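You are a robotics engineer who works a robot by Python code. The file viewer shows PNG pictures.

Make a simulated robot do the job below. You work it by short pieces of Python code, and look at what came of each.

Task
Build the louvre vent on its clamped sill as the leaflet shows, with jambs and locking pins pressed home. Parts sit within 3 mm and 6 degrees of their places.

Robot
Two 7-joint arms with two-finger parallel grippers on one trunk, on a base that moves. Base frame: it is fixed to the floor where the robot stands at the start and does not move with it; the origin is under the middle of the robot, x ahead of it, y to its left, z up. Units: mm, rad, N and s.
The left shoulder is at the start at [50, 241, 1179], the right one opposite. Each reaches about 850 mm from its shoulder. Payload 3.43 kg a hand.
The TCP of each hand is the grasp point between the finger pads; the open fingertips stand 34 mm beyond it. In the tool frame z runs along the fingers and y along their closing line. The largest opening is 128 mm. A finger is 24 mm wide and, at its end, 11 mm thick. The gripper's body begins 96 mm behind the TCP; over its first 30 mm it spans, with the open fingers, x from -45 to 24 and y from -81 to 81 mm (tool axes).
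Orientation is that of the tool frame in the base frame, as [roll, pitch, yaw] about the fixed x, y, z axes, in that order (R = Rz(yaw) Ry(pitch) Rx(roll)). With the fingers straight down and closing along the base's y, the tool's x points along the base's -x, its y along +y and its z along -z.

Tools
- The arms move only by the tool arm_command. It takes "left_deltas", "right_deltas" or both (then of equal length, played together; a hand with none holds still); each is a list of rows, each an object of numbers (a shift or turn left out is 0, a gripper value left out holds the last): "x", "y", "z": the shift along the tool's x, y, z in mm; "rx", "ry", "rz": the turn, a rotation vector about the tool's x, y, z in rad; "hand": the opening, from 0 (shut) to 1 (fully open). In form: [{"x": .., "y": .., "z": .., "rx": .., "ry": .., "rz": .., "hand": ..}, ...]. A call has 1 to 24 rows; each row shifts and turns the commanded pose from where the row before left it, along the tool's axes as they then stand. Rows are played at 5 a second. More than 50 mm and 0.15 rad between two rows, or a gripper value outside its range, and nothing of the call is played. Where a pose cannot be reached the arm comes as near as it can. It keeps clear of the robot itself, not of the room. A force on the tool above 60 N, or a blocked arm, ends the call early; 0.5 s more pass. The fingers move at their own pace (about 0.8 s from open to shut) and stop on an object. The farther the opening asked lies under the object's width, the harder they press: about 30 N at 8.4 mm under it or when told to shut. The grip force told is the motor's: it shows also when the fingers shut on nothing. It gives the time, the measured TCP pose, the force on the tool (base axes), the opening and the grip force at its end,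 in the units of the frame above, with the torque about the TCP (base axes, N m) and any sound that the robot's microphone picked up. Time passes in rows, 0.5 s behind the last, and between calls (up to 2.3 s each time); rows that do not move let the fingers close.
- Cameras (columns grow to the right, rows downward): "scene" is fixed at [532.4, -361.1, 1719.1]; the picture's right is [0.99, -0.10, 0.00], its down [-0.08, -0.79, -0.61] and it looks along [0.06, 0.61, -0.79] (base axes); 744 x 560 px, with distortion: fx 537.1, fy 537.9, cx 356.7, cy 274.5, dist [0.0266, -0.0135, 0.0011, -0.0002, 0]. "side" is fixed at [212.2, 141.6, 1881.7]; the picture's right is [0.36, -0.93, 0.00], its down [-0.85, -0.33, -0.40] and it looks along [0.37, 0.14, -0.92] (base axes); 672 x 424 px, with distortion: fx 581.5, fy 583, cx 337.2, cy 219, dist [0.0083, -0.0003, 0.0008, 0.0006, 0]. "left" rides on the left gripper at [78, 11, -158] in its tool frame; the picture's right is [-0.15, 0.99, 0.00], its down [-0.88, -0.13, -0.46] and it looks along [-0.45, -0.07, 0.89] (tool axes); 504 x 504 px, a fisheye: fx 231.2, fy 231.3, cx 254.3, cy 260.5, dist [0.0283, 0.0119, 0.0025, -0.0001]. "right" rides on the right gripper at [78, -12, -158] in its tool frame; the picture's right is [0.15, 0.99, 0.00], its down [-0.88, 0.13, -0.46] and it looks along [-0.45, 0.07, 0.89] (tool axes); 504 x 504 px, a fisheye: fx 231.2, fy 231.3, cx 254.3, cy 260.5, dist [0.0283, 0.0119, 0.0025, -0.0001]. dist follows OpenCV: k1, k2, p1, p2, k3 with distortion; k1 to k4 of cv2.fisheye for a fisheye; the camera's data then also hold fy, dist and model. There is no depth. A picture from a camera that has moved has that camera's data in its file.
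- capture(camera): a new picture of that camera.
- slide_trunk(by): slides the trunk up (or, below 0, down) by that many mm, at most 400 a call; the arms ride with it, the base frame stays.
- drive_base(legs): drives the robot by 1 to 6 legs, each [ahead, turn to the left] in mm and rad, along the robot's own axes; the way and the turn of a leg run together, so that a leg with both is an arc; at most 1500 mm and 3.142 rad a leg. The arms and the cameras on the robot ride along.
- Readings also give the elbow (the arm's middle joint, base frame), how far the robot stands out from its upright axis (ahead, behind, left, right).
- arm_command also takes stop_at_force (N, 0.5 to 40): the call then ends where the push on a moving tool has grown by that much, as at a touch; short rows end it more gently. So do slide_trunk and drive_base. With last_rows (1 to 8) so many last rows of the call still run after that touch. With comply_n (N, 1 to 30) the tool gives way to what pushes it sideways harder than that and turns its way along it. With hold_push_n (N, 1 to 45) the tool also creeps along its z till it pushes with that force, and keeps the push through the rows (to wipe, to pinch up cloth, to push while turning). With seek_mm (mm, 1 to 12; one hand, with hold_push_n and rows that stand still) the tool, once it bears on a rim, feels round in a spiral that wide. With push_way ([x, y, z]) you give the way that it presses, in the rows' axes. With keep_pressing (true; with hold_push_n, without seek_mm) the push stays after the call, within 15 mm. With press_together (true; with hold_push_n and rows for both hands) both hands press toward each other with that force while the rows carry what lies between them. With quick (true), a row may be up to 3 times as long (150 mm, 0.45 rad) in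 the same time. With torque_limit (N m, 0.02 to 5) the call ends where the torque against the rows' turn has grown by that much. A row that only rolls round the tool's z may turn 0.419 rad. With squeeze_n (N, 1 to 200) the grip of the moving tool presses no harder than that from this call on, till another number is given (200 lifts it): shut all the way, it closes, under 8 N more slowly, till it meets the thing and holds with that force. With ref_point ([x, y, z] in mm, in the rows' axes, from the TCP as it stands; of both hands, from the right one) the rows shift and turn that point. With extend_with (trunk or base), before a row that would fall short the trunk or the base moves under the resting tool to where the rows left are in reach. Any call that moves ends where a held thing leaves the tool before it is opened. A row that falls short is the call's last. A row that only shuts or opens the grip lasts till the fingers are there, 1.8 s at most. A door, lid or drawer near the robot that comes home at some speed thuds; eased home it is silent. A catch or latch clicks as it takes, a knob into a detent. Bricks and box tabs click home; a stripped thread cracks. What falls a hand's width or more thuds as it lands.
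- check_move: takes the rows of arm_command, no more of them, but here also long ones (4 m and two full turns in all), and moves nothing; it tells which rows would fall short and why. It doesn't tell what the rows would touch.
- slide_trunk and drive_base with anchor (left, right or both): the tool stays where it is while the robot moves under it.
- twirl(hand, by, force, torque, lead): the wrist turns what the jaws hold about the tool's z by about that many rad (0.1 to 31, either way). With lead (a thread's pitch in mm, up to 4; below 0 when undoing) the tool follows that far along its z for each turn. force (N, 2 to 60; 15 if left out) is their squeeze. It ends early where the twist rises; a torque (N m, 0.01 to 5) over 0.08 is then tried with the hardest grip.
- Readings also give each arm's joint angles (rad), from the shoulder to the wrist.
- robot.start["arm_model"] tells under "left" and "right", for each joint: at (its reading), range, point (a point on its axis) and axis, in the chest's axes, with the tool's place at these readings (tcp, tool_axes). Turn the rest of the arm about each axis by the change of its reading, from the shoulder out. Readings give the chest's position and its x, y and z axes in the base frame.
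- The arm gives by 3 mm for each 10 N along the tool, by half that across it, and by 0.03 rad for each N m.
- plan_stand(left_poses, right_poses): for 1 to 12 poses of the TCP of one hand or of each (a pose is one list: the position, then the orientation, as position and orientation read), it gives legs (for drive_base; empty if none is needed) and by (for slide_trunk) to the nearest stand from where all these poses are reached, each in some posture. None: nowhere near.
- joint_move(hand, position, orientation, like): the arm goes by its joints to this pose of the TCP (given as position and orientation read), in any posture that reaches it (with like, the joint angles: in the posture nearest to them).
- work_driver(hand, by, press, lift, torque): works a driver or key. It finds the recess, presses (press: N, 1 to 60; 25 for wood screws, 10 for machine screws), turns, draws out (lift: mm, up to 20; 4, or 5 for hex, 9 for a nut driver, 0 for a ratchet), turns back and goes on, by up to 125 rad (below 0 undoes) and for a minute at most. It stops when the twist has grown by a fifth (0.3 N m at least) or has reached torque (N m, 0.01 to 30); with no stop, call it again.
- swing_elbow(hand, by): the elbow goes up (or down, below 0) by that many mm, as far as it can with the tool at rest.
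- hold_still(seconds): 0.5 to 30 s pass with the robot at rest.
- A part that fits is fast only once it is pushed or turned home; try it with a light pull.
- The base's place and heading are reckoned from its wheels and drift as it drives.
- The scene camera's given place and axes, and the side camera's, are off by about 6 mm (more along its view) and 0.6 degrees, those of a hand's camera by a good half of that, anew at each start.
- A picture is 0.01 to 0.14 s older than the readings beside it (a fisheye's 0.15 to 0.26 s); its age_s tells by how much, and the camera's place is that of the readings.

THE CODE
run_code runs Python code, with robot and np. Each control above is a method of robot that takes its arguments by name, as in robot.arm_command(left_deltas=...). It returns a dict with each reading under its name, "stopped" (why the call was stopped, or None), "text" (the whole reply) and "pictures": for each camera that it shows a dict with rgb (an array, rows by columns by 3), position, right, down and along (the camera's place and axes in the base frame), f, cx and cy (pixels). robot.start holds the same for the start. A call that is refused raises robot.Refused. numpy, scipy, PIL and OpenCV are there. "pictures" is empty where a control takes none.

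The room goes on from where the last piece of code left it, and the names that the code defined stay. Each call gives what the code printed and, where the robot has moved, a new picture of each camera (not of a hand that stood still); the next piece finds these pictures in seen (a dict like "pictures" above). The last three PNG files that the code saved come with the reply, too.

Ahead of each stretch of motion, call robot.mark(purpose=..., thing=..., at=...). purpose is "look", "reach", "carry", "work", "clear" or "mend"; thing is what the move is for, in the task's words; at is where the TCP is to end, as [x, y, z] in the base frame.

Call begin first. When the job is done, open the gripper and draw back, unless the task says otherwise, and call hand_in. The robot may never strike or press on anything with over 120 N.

Request:
begin()

```text
The code runs in /workdir/runs/start0.
time_s: 0.0
left_position: [148.4, 502.9, 1038.2]
left_orientation: [3.141, 0.0, 3.142]
left_force: [-0.9, 1.0, 0.1]
left_moment: [-0.02, -0.02, 0.02]
left_gripper_width: 127.8
left_gripper_force: 0.1
left_joint angles: [1.634, 0.115, 1.229, 2.265, 1.304, 1.784, 0.721]
left_elbow: [353.5, 292.0, 1202.2]
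right_position: [302.8, 43.8, 1167.1]
right_orientation: [3.141, 0.0, 3.141]
right_force: [-0.8, -0.1, 0.1]
right_moment: [-0.01, 0.0, 0.03]
right_gripper_width: 127.5
right_gripper_force: 0.0
right_joint angles: [2.012, 0.066, -1.271, 1.66, -1.086, 1.829, -1.417]
right_elbow: [329.7, -241.9, 1317.4]
trunk travel left (down, up): [-350.0, 51.0]
robot x, y, heading: [1.4, -0.6, 0.002]
stands out: [418.0, 280.0, 584.0, 300.0]
chest position: [-0.1, -0.4, 1177.6]
chest axes: [[1.0, 0.0, 0.0], [0.0, 1.0, 0.0], [0.0, 0.0, 1.0]]
at 0 s; pictures: scene, right, left, side
```

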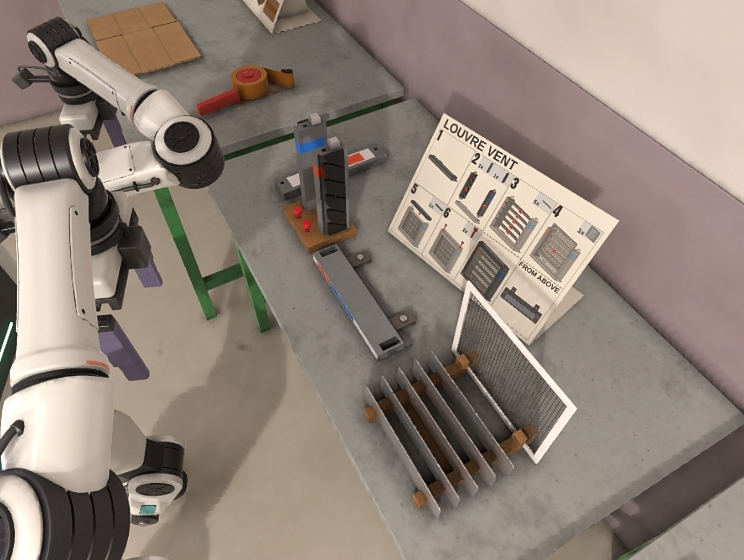

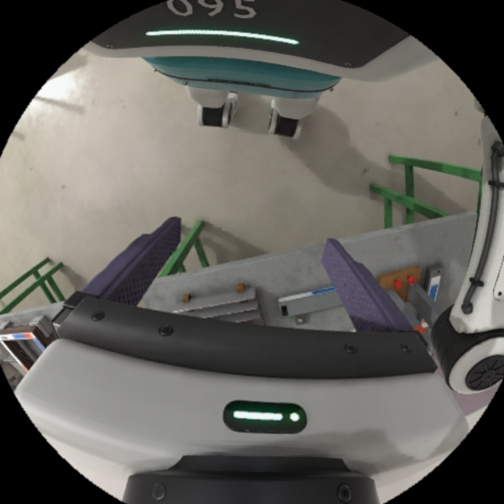

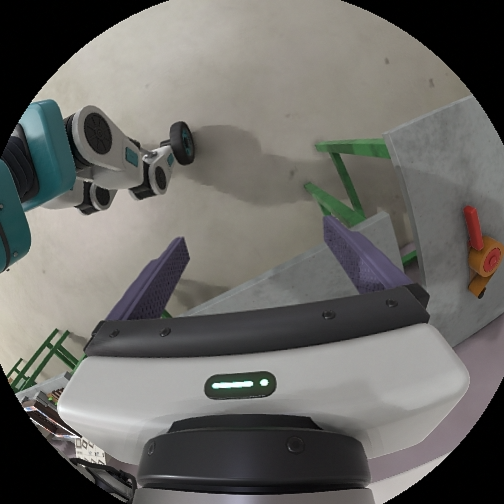

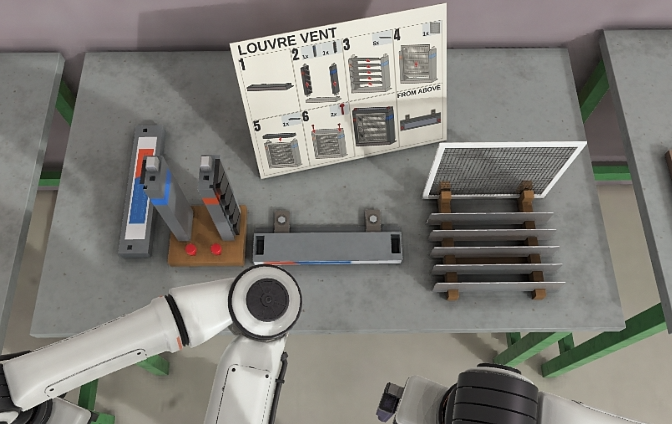

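```python
import cv2, os
from PIL import Image
print(os.getcwd())
S=robot.start
print(S.keys())
for k,v in S['pictures'].items():
    print(k,{a:(b if a!='rgb' else b.shape) for a,b in v.items()})
    Image.fromarray(v['rgb']).save(f'/workdir/runs/start0/s_{k}.png')
print(S['arm_model'])
def crop(img,x0,y0,x1,y1,s,name):
    c=img[y0:y1,x0:x1]
    c=cv2.resize(c,None,fx=s,fy=s,interpolation=cv2.INTER_CUBIC)
    Image.fromarray(c).save(name)
crop(S['pictures']['scene']['rgb'],380,100,630,350,5,'c1.png')
crop(S['pictures']['side']['rgb'],220,0,460,190,6,'c2.png')
```

```text
/workdir/runs/start0
dict_keys(['stopped', 'text', 'time_s', 'left_position', 'left_orientation', 'left_force', 'left_moment', 'left_gripper_width', 'left_gripper_force', 'left_joint angles', 'left_elbow', 'right_position', 'right_orientation', 'right_force', 'right_moment', 'right_gripper_width', 'right_gripper_force', 'right_joint angles', 'right_elbow', 'trunk travel left (down, up)', 'robot x, y, heading', 'stands out', 'chest position', 'chest axes', 'pictures', 'arm_model'])
scene {'position': array([ 532.4, -361.1, 1719.1]), 'right': array([ 0.9945, -0.1046,  0.    ]), 'down': array([-0.0829, -0.7888, -0.609 ]), 'along': array([ 0.0637,  0.6057, -0.7932]), 'f': 537.1, 'cx': 356.7, 'cy': 274.5, 'fy': 537.9, 'dist': array([ 0.0266, -0.0135,  0.0011, -0.0002,  0.    ]), 'model': 'radial', 'age_s': 0.116, 'rgb': (560, 744, 3)}
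right {'position': array([ 224.6,   33.6, 1324.1]), 'right': array([-1.466e-01,  9.892e-01,  5.000e-04]), 'down': array([0.8815, 0.1304, 0.454 ]), 'along': array([ 0.449,  0.067, -0.891]), 'f': 231.2, 'cx': 254.3, 'cy': 260.5, 'fy': 231.3, 'dist': array([ 0.0283,  0.0119,  0.0025, -0.0001]), 'model': 'fisheye', 'age_s': 0.176, 'rgb': (504, 504, 3)}
left {'position': array([  71.5,  514.7, 1195.8]), 'right': array([1.467e-01, 9.892e-01, 1.000e-04]), 'down': array([ 0.881 , -0.1308,  0.4545]), 'along': array([ 0.4497, -0.0666, -0.8907]), 'f': 231.2, 'cx': 254.3, 'cy': 260.5, 'fy': 231.3, 'dist': array([ 0.0283,  0.0119,  0.0025, -0.0001]), 'model': 'fisheye', 'age_s': 0.217, 'rgb': (504, 504, 3)}
side {'position': array([ 212.2,  141.6, 1881.7]), 'right': array([ 0.3593, -0.9332,  0.    ]), 'down': array([-0.8546, -0.3291, -0.4017]), 'along': array([ 0.3749,  0.1444, -0.9158]), 'f': 581.5, 'cx': 337.2, 'cy': 219.0, 'fy': 583.0, 'dist': array([ 0.0083, -0.0003,  0.0008,  0.0006,  0.    ]), 'model': 'radial', 'age_s': 0.076, 'rgb': (424, 672, 3)}
{'left': {'at': [1.63398, 0.11572, 1.22941, 2.26579, 1.30411, 1.7832, 0.7203], 'range': [[-1.15192, 2.96706], [-0.40143, 2.56563], [-2.56563, 2.56563], [0.03491, 2.51327], [-2.86234, 2.86234], [-2.00713, 2.00713], [-3.00197, 3.00197]], 'point': [[50.0, 176.7, 0.0], [50.0, 241.1, 0.0], [142.2, 251.9, 5.8], [354.7, 295.7, 26.0], [297.8, 371.3, 51.4], [147.9, 502.9, 94.5], [147.9, 502.9, 39.5]], 'axis': [[0.0, -1.0, 0.0], [-0.0632, 0.0, 0.998], [-0.9913, -0.1155, -0.0627], [-0.0209, -0.3326, 0.9428], [0.7345, -0.6449, -0.2112], [-0.6598, -0.7515, -0.0001], [0.0003, -0.0004, 1.0]], 'slides': [False, False, False, False, False, False, False], 'tcp': [147.9, 503.0, -141.5], 'tool_axes': [[-1.0, 0.0002, 0.0003], [0.0002, 1.0, 0.0004], [-0.0003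, 0.0004, -1.0]]}, 'right': {'at': [2.01219, 0.0672, -1.27147, 1.66033, -1.08577, 1.82823, -1.41686], 'range': [[-1.15192, 2.96706], [-0.40143, 2.56563], [-2.56563, 2.56563], [0.03491, 2.51327], [-2.86234, 2.86234], [-2.00713, 2.00713], [-3.00197, 3.00197]], 'point': [[50.0, -176.8, 0.0], [50.0, -241.2, 0.0], [133.9, -247.4, 39.6], [328.3, -242.9, 138.0], [331.9, -150.8, 171.5], [301.6, 44.2, 223.4], [301.6, 44.2, 168.4]], 'axis': [[0.0, -1.0, 0.0], [0.4272, 0.0, -0.9042], [0.9021, -0.0671, 0.4262], [-0.4261, -0.2942, 0.8555], [-0.1484, 0.9556, 0.2548], [-0.9882, -0.1535, 0.0001], [-0.0001, 0.0001, -1.0]], 'slides': [False, False, False, False, False, False, False], 'tcp': [301.6, 44.2, -12.6], 'tool_axes': [[-1.0, -0.0001, 0.0001], [-0.0001, 1.0, 0.0001], [-0.0001, 0.0001, -1.0]]}}
at 0 s; pictures: s_side.png, c1.png, c2.png
```

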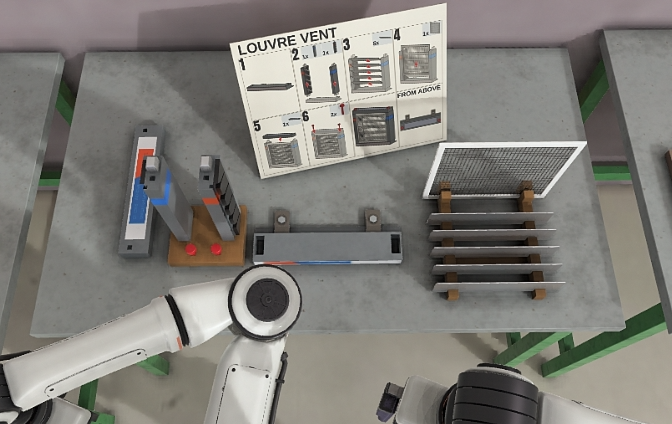

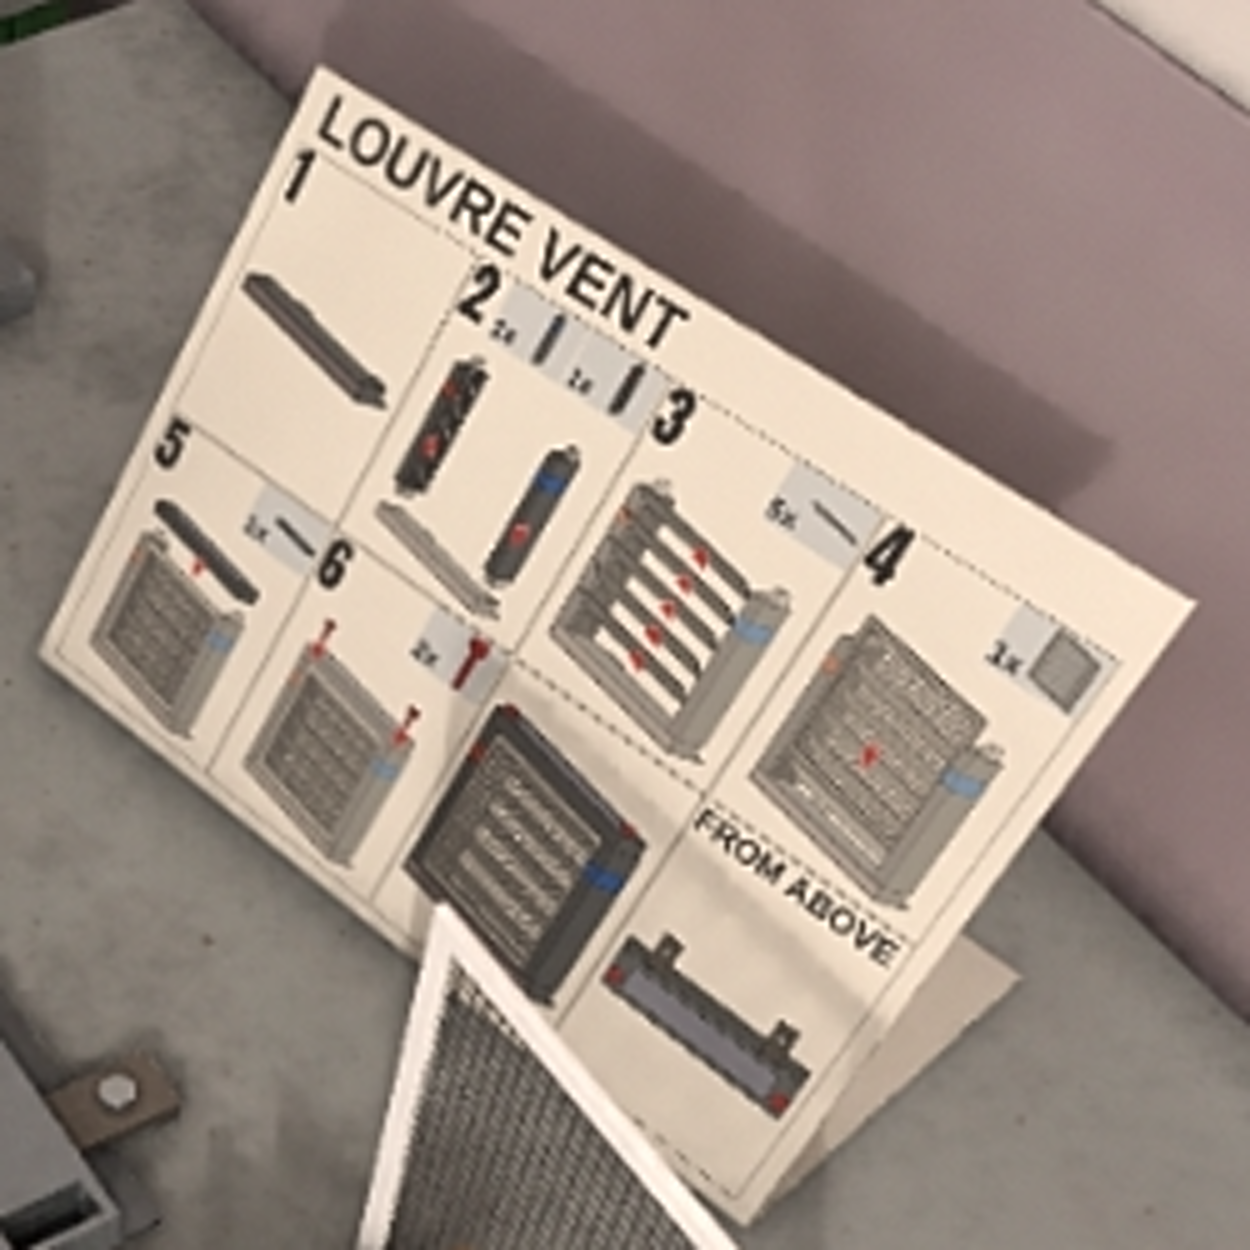

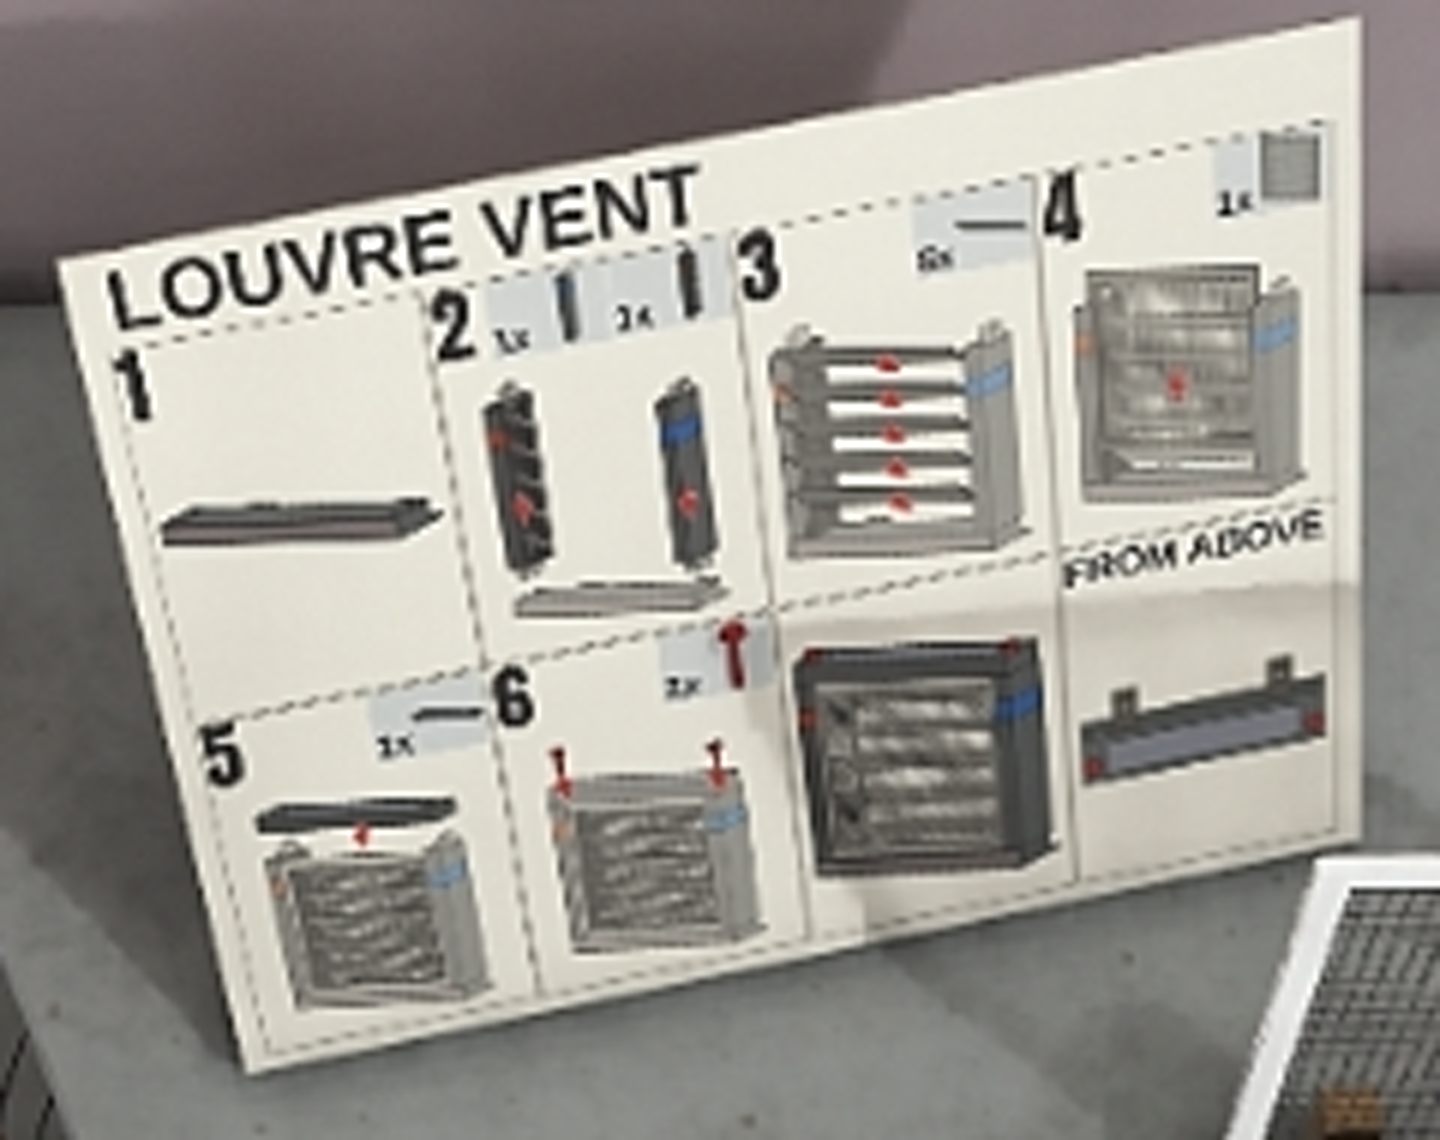

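```python
def avg(cam,n=6):
    ims=[];
    for i in range(n):
        r=robot.capture(camera=cam)
        p=r['pictures'][cam]; ims.append(p['rgb'].astype(np.float32))
    p=dict(p); p['rgb']=np.clip(np.mean(ims,0)+0.5,0,255).astype(np.uint8)
    return p
sc0=avg('scene',8); sd0=avg('side',8)
def crop(img,x0,y0,x1,y1,s,name,gamma=1.0):
    c=img[y0:y1,x0:x1]
    c=cv2.resize(c,None,fx=s,fy=s,interpolation=cv2.INTER_CUBIC)
    if gamma!=1: c=(255*(c/255.)**gamma).astype(np.uint8)
    Image.fromarray(c).save(name)
crop(sc0['rgb'],265,100,405,270,8,'c1.png',0.7)
crop(sd0['rgb'],105,110,275,280,8,'c2.png',0.7)
crop(sd0['rgb'],240,190,420,290,8,'c3.png',0.7)
```

```text
at 0 s; pictures: c1.png, c2.png, c3.png
```

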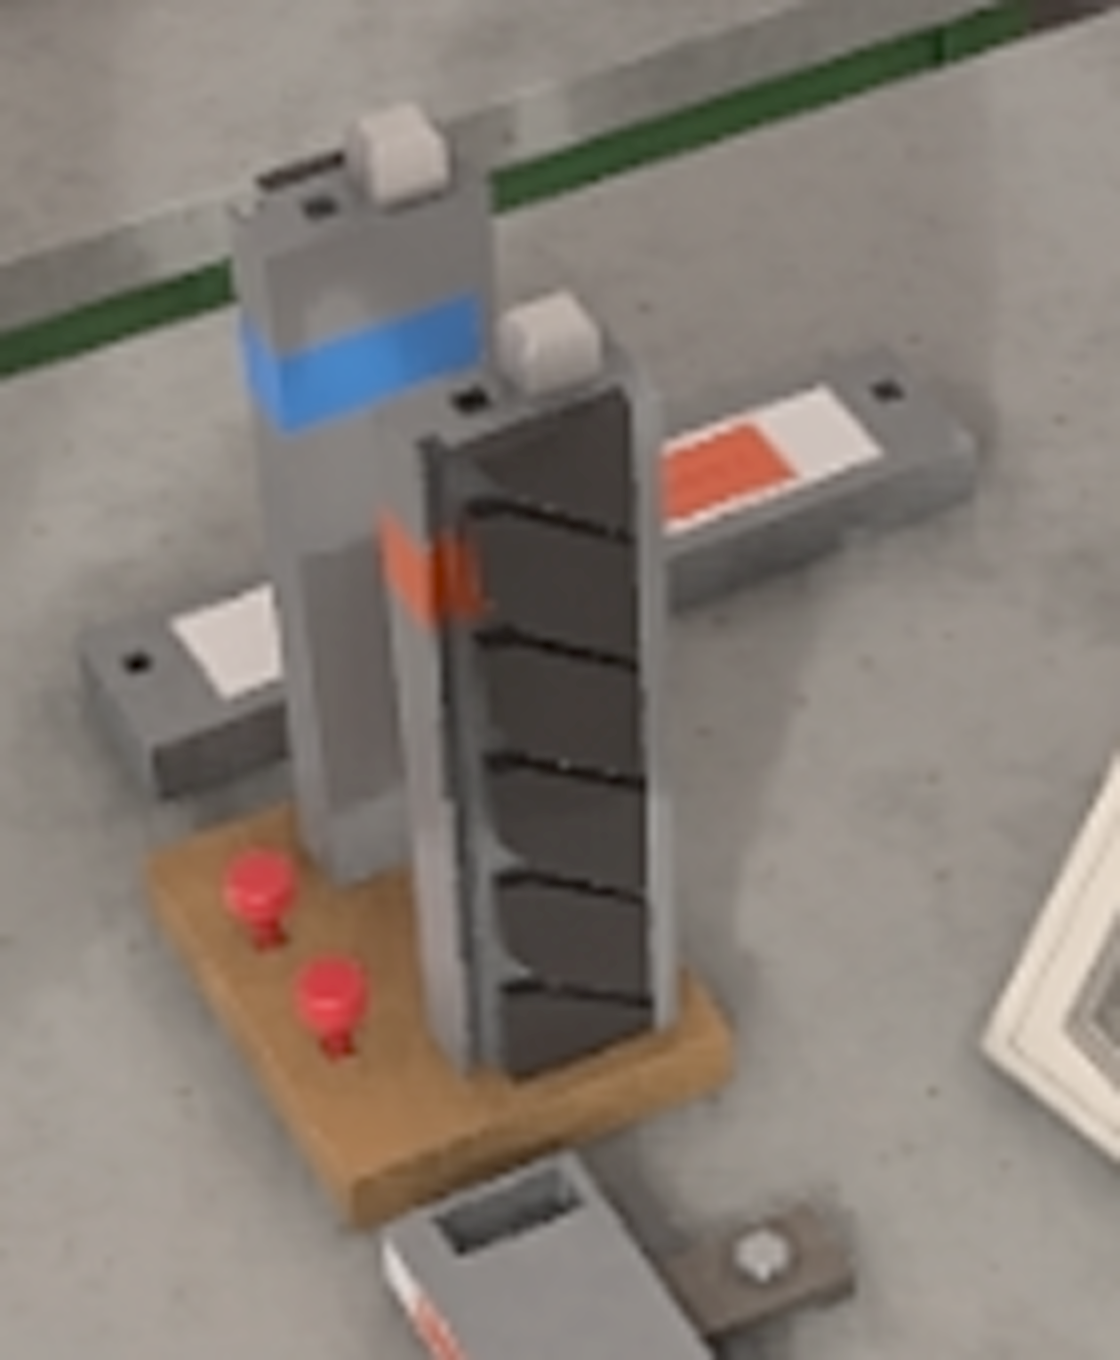

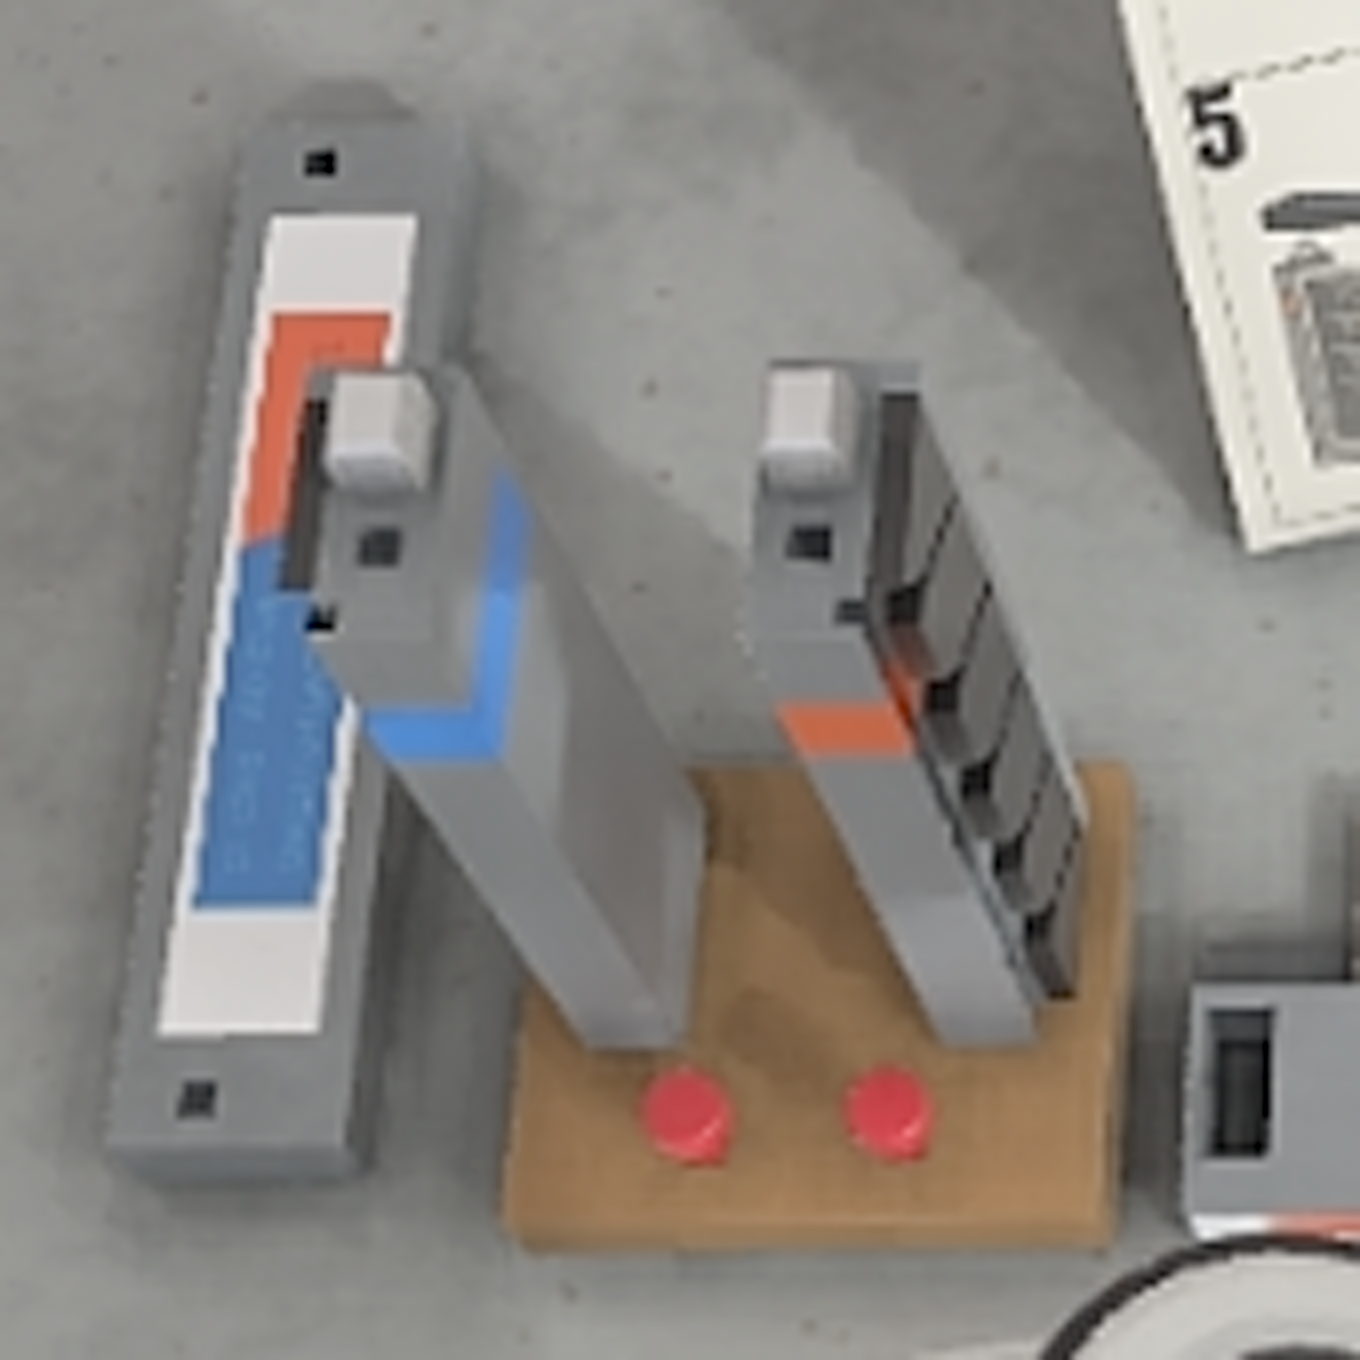

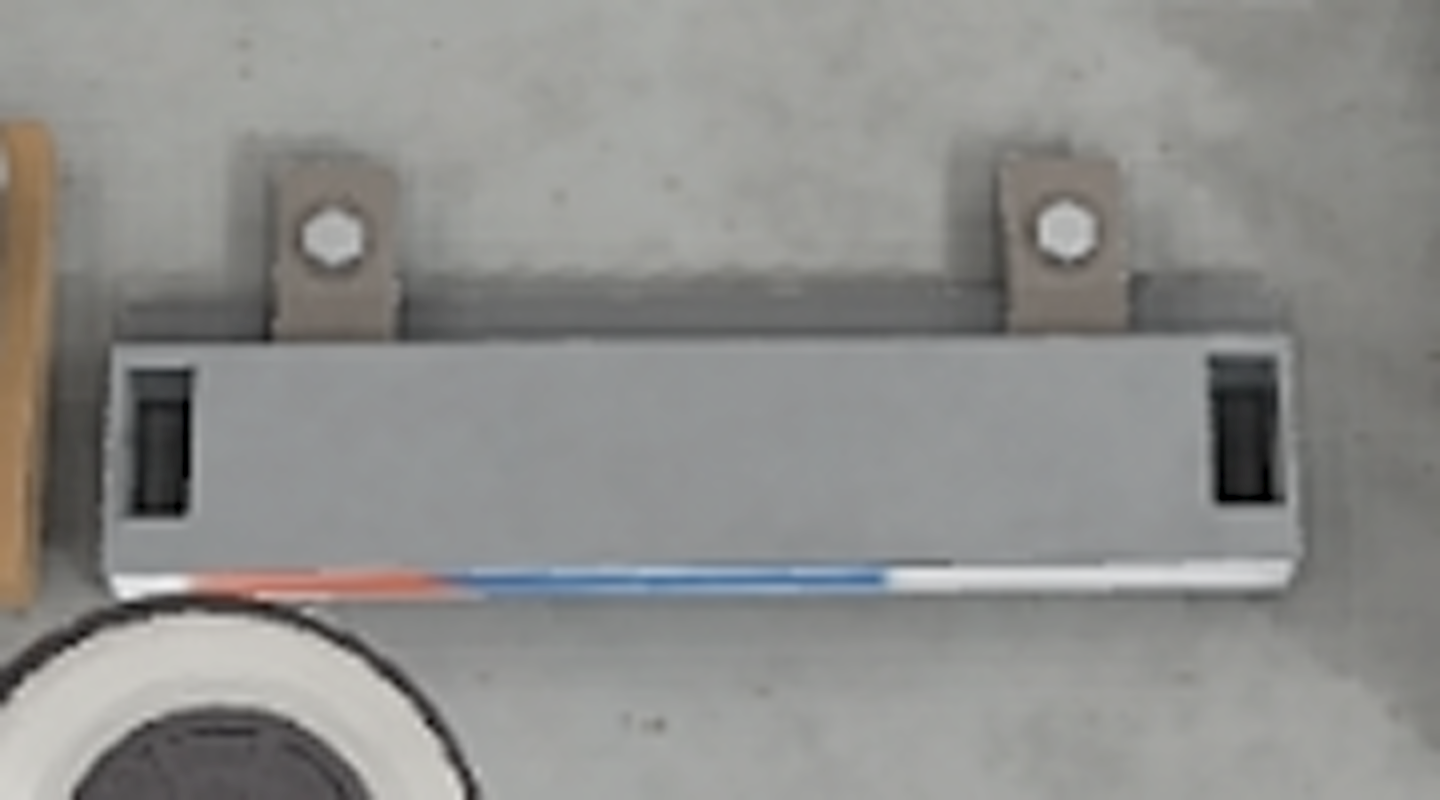

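```python
crop(sc0['rgb'],350,270,590,530,5,'c1.png',0.8)
crop(sd0['rgb'],410,130,600,310,7,'c2.png',0.8)
crop(sc0['rgb'],295,230,430,370,9,'c3.png',0.7)
```

```text
at 0 s; pictures: c1.png, c2.png, c3.png
```

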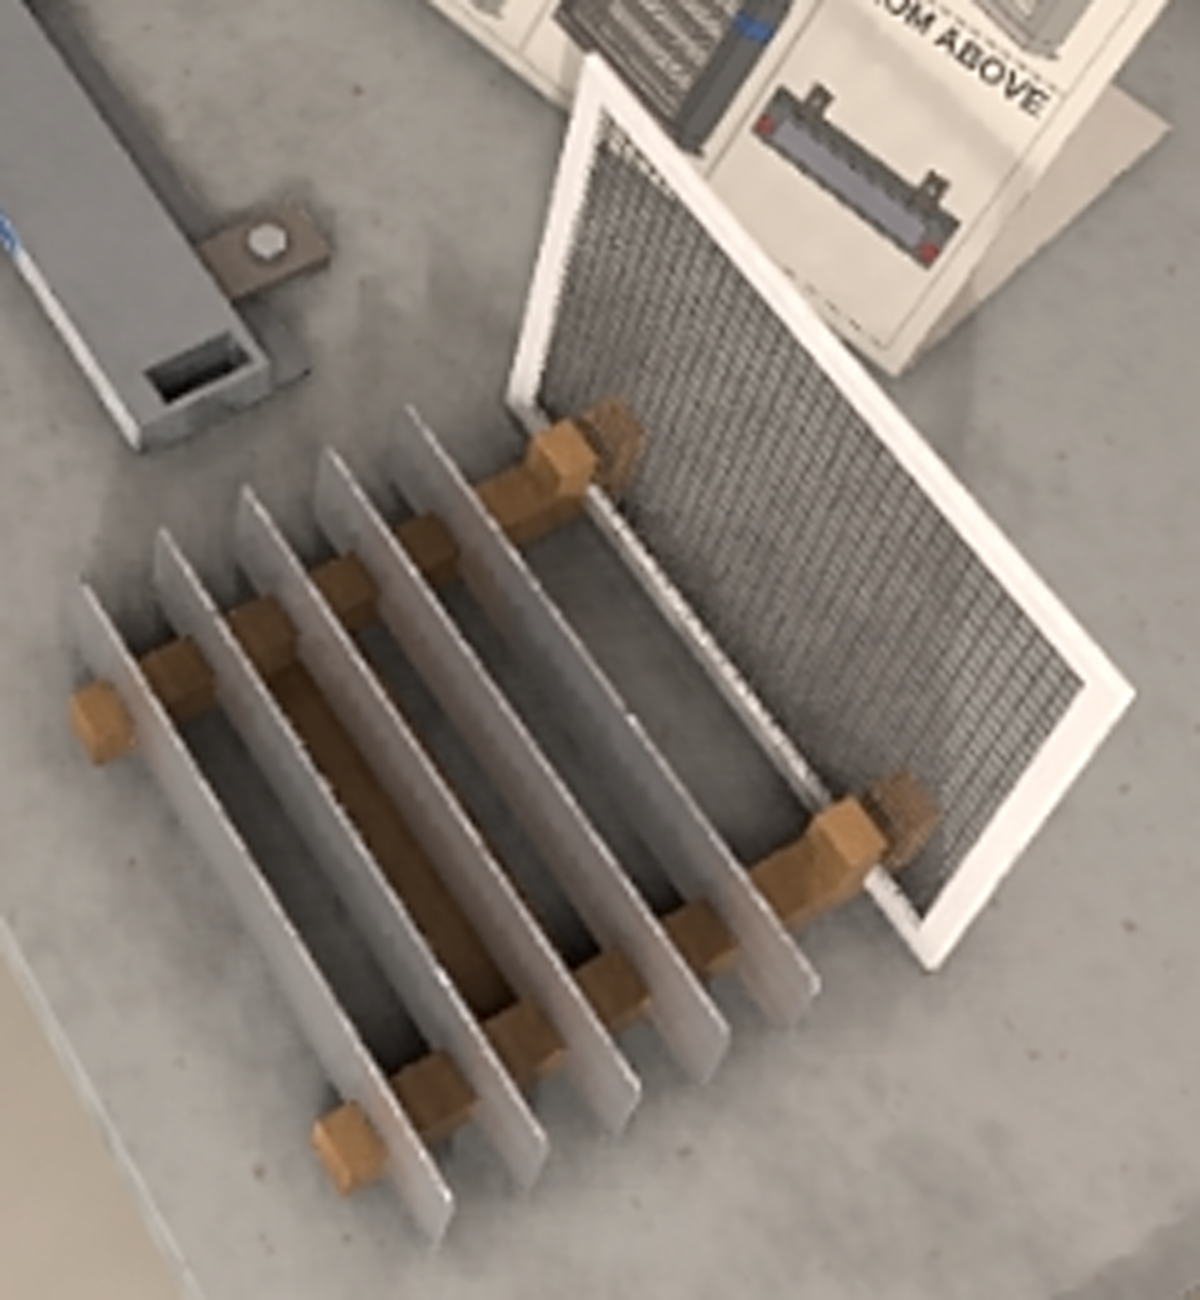

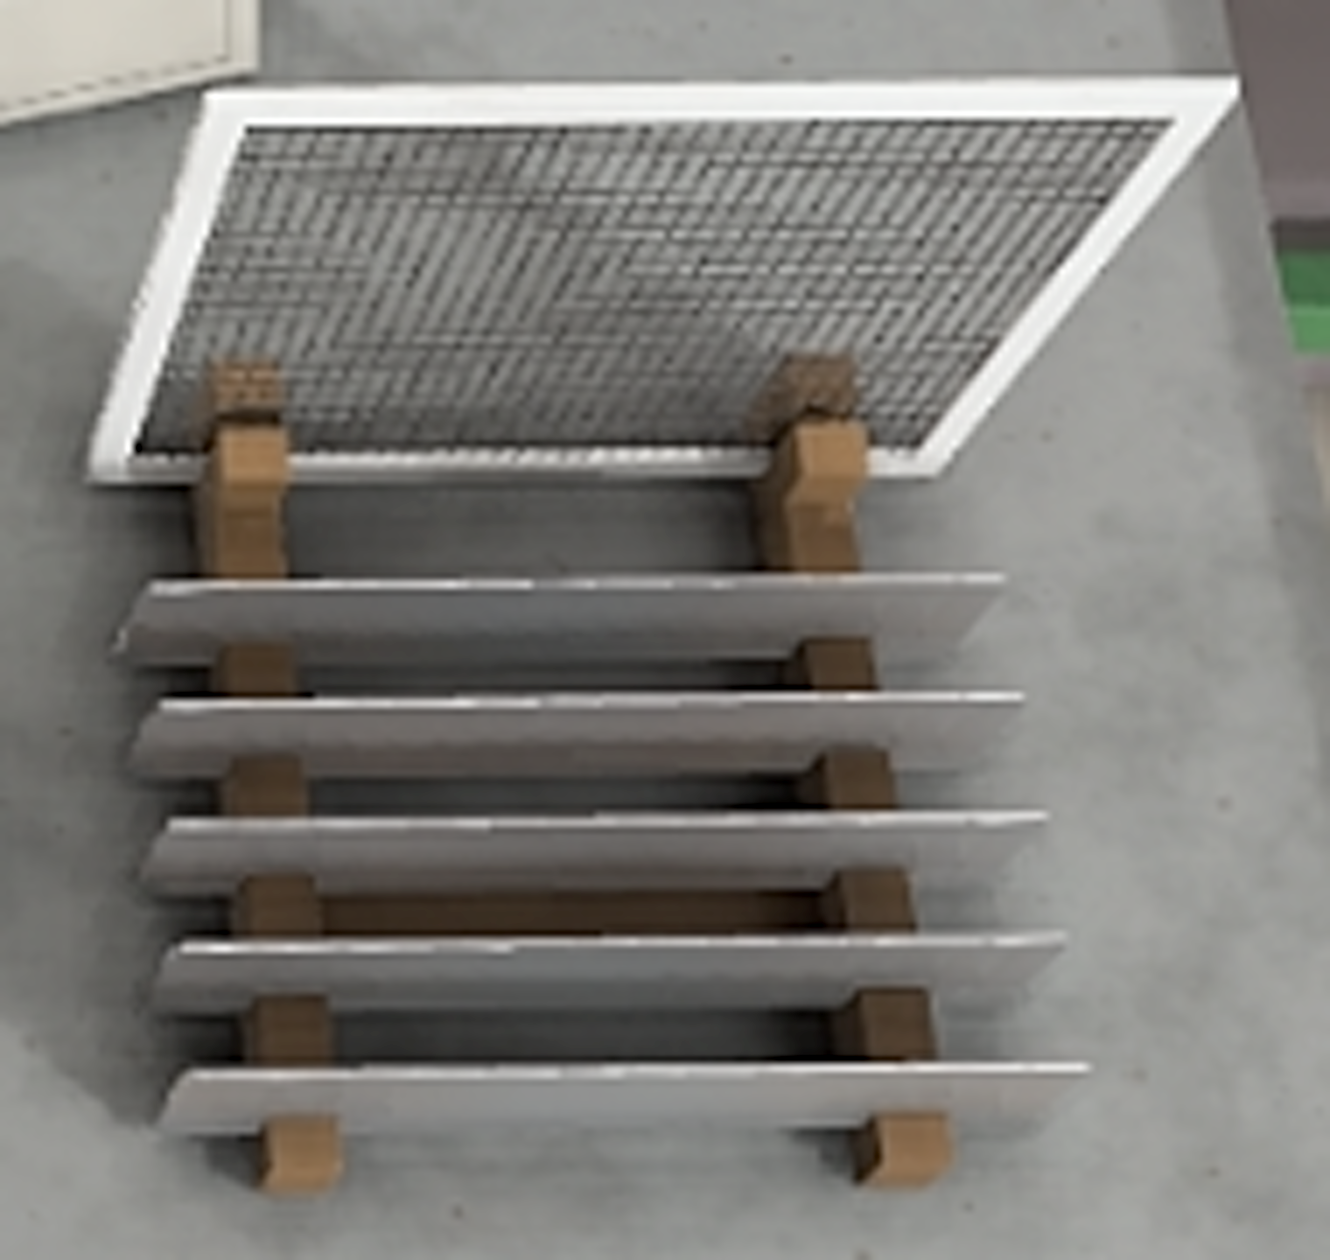

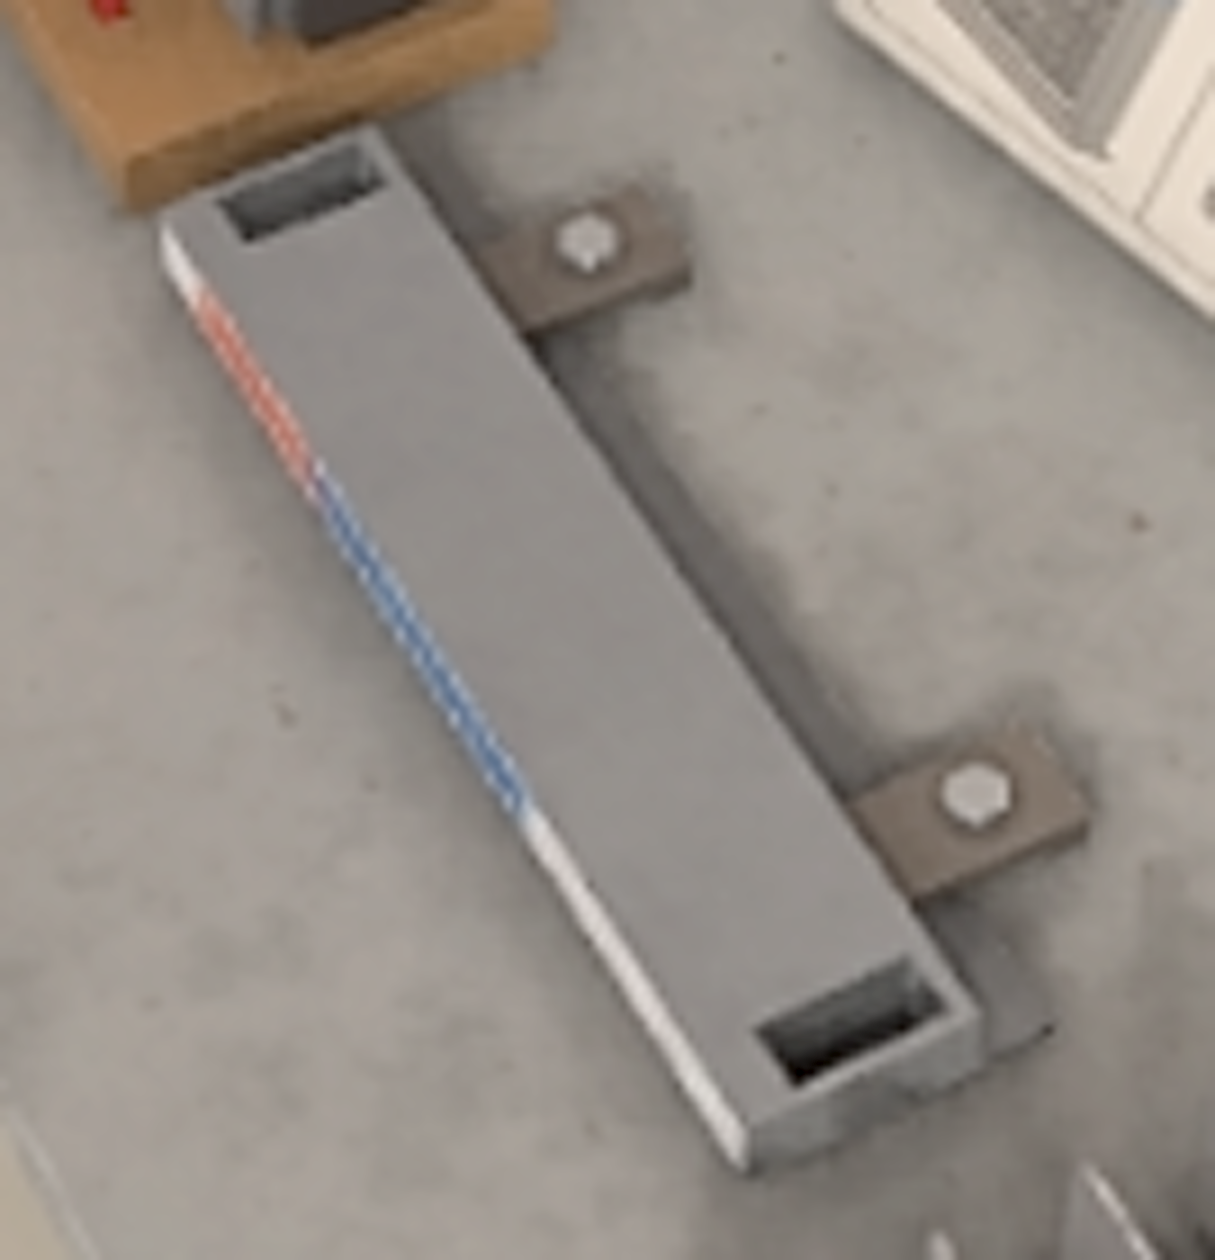

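```python
from scipy.spatial.transform import Rotation as Rot
from scipy.optimize import least_squares
np.set_printoptions(precision=2,suppress=True,linewidth=160)
def camR(p): 
    R=np.array([p['right'],p['down'],p['along']],float)
    U,_,Vt=np.linalg.svd(R); return U@Vt
def Kmat(p): return np.array([[p['f'],0,p['cx']],[0,p['fy'],p['cy']],[0,0,1.]])
def ray(p,uv):
    uv=np.array(uv,float).reshape(-1,1,2)
    if p['model']=='fisheye': n=cv2.fisheye.undistortPoints(uv,Kmat(p),np.array(p['dist'],float))
    else: n=cv2.undistortPoints(uv,Kmat(p),np.array(p['dist'],float))
    n=n.reshape(-1,2); d=np.c_[n,np.ones(len(n))]@camR(p)
    d/=np.linalg.norm(d,axis=1)[:,None]
    return d[0] if len(d)==1 else d
def proj(p,X):
    X=np.array(X,float).reshape(-1,3); c=(X-p['position'])@camR(p).T
    if p['model']=='fisheye':
        r=np.hypot(c[:,0],c[:,1]); th=np.arctan2(r,c[:,2]); k=p['dist']
        td=th*(1+k[0]*th**2+k[1]*th**4+k[2]*th**6+k[3]*th**8)
        x=c[:,0]/np.maximum(r,1e-9)*td; y=c[:,1]/np.maximum(r,1e-9)*td
    else:
        a=c[:,0]/c[:,2]; b=c[:,1]/c[:,2]; k1,k2,p1,p2,k3=p['dist']; r2=a*a+b*b
        g=1+k1*r2+k2*r2**2+k3*r2**3
        x=a*g+2*p1*a*b+p2*(r2+2*a*a); y=b*g+p1*(r2+2*b*b)+2*p2*a*b
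    return np.c_[p['f']*x+p['cx'],p['fy']*y+p['cy']]
def tri(obs):
    A=np.zeros((3,3));b=np.zeros(3)
    for p,uv in obs:
        d=ray(p,uv); M=np.eye(3)-np.outer(d,d); A+=M; b+=M@p['position']
    X=np.linalg.solve(A,b)
    return X,[np.round(proj(p,X)[0]-uv,1) for p,uv in obs]
def onz(p,uv,z):
    d=ray(p,uv); return p['position']+d*(z-p['position'][2])/d[2]
def cp(x0,y0,s): return lambda x,y: np.array([x0+(x+.5)/s-.5,y0+(y+.5)/s-.5])
dS=cp(240,190,8); cS=cp(295,230,9); dJ=cp(105,110,8); cJ=cp(265,100,8); dM=cp(410,130,7); cM=cp(350,270,5)
P={ 'sBL':(dS(113,345),cS(372,122)),'sBR':(dS(1292,333),cS(978,1012)),'sFR':(dS(1300,558),cS(748,1128)),'sFL':(dS(105,572),cS(162,220)),
'mlBL':(dS(130,368),cS(357,140)),'mlBR':(dS(195,367),cS(388,180)),'mlFR':(dS(188,518),cS(247,243)),'mlFL':(dS(124,519),cS(216,200)),
'mrBL':(dS(1208,355),cS(912,957)),'mrBR':(dS(1276,354),cS(950,1008)),'mrFR':(dS(1285,505),cS(795,1088)),'mrFL':(dS(1214,506),cS(752,1030)),
'boltL':(dS(333,237),cS(588,240)),'boltR':(dS(1067,229),cS(976,793)),
'pinL':(dJ(685,1111),cJ(259,880)),'pinR':(dJ(888,1108),cJ(331,988)),
'holeBlue':(dJ(379,546),cJ(319,207)),'holeOr':(dJ(809,542),cJ(470,400)),
'headFar':(dJ(320,162),cJ(886,390)),'headNear':(dJ(197,1099),cJ(136,662)),
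'meshTL':(dM(207,92),cM(592,52)),'meshTR':(dM(1240,78),cM(1135,692)),'meshBL':(dM(88,480),cM(508,402)),'meshBR':(dM(940,478),cM(932,970)),
's5L':(dM(152,585),cM(410,405)),'s5R':(dM(1005,577),cM(818,985)),'s4L':(dM(160,705),cM(332,450)),'s4R':(dM(1023,695),cM(727,1035)),
's3L':(dM(168,825),cM(247,487)),'s3R':(dM(1046,817),cM(638,1087)),'s2L':(dM(182,947),cM(165,532)),'s2R':(dM(1066,937),cM(546,1142)),'s1L':(dM(190,1073),cM(86,585)),'s1R':(dM(1090,1067),cM(452,1200)),
'blkFR':(dJ(1115,1220),cJ(350,1185)),'blkFL':(dJ(502,1222),cJ(145,858)),'blkBR':(dJ(1135,762),cJ(735,1035)),
}
X0={}
for k,(a,b) in P.items():
    X,e=tri([(sd0,a),(sc0,b)]); X0[k]=X; print(k,X,e)
```

```text
sBL [573.46 465.37 767.75] [array([0.2, 1.9]), array([ 1.3, -1.1])]
sBR [686.27 182.73 771.54] [array([0.1, 1.1]), array([ 0.9, -0.7])]
sFR [631.16 161.56 766.19] [array([0.1, 0.9]), array([ 0.7, -0.6])]
sFL [517.52 443.   762.  ] [array([0.2, 2.1]), array([ 1.5, -1.2])]
mlBL [568.91 458.33 769.12] [array([0.2, 1.9]), array([ 1.3, -1. ])]
mlBR [575.32 442.8  770.1 ] [array([0.1, 1.6]), array([ 1.1, -0.9])]
mlFR [537.96 428.56 766.62] [array([0.2, 1.7]), array([ 1.2, -0.9])]
mlFL [531.28 443.24 767.44] [array([0.2, 1.8]), array([ 1.3, -1. ])]
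mrBL [674.38 201.13 767.17] [array([0.1, 1.1]), array([ 0.9, -0.7])]
mrBR [680.06 184.89 770.34] [array([0.1, 0.9]), array([ 0.7, -0.6])]
mrFR [642.75 169.63 767.73] [array([0.1, 0.9]), array([ 0.7, -0.6])]
mrFL [635.7  186.18 766.97] [array([0.1, 1.2]), array([ 1. , -0.8])]
boltL [625.47 426.8  759.09] [array([0.1, 1.7]), array([ 1.2, -1. ])]
boltR [697.14 247.56 761.02] [array([0.1, 1.2]), array([ 1. , -0.8])]
pinL [488.75 563.06 789.66] [array([0.2, 2.5]), array([ 1.6, -1.3])]
pinR [507.93 516.09 789.92] [array([0.2, 2.3]), array([ 1.5, -1.2])]
holeBlue [ 524.79  598.27 1004.35] [array([0.2, 2.8]), array([ 1.7, -1.5])]
holeOr [ 558.86  513.86 1005.06] [array([0.2, 2.4]), array([ 1.5, -1.3])]
headFar [709.18 793.18 770.12] [array([0.2, 2.7]), array([ 1.6, -1.6])]
headNear [452.41 690.19 764.95] [array([0.3, 2.9]), array([ 1.8, -1.4])]
meshTL [779.08 165.85 989.12] [array([0. , 0.8]), array([ 0.6, -0.5])]
meshTR [878.17 -76.54 990.31] [array([ 0. , -0.3]), array([-0.3,  0.2])]
meshBL [784.34 165.66 751.07] [array([0.1, 1. ]), array([ 0.8, -0.7])]
meshBR [882.33 -77.31 751.43] [array([-0. , -0.5]), array([-0.5,  0.4])]
s5L [731.21 137.24 807.27] [array([0.1, 0.7]), array([ 0.5, -0.4])]
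s5R [825.67 -92.61 802.78] [array([0. , 0.3]), array([ 0.3, -0.2])]
s4L [698.77 123.88 801.88] [array([0.1, 0.6]), array([ 0.5, -0.4])]
s4R [ 790.94 -105.55  802.85] [array([0. , 0.3]), array([ 0.2, -0.2])]
s3L [663.73 110.84 803.5 ] [array([0.1, 0.6]), array([ 0.5, -0.4])]
s3R [ 756.72 -119.35  803.53] [array([-0. , -0.1]), array([-0.1,  0.1])]
s2L [630.61  96.25 802.29] [array([0.1, 0.8]), array([ 0.6, -0.5])]
s2R [ 723.45 -132.67  802.53] [array([0. , 0.1]), array([ 0.1, -0.1])]
s1L [599.53  82.71 792.65] [array([0.1, 0.9]), array([ 0.7, -0.6])]
s1R [ 689.28 -146.95  801.66] [array([-0. , -0.1]), array([-0.1,  0.1])]
blkFR [508.25 457.41 768.07] [array([0.2, 1.8]), array([ 1.2, -1. ])]
blkFL [452.37 603.6  761.91] [array([0.2, 2.4]), array([ 1.5, -1.2])]
blkBR [626.22 506.3  766.3 ] [array([0.2, 2. ]), array([ 1.3, -1.1])]
at 0 s; pictures: none, as the robot has not moved
```

```python
lf0=avg('left',6); rt0=avg('right',6)
crop(lf0['rgb'],0,0,504,504,3,'c1.png',0.8)
crop(rt0['rgb'],0,0,504,504,3,'c2.png',0.8)
crop(sc0['rgb'],0,0,300,560,3,'c3.png',0.8)
```

```text
at 0 s; pictures: c1.png, c2.png, c3.png
```

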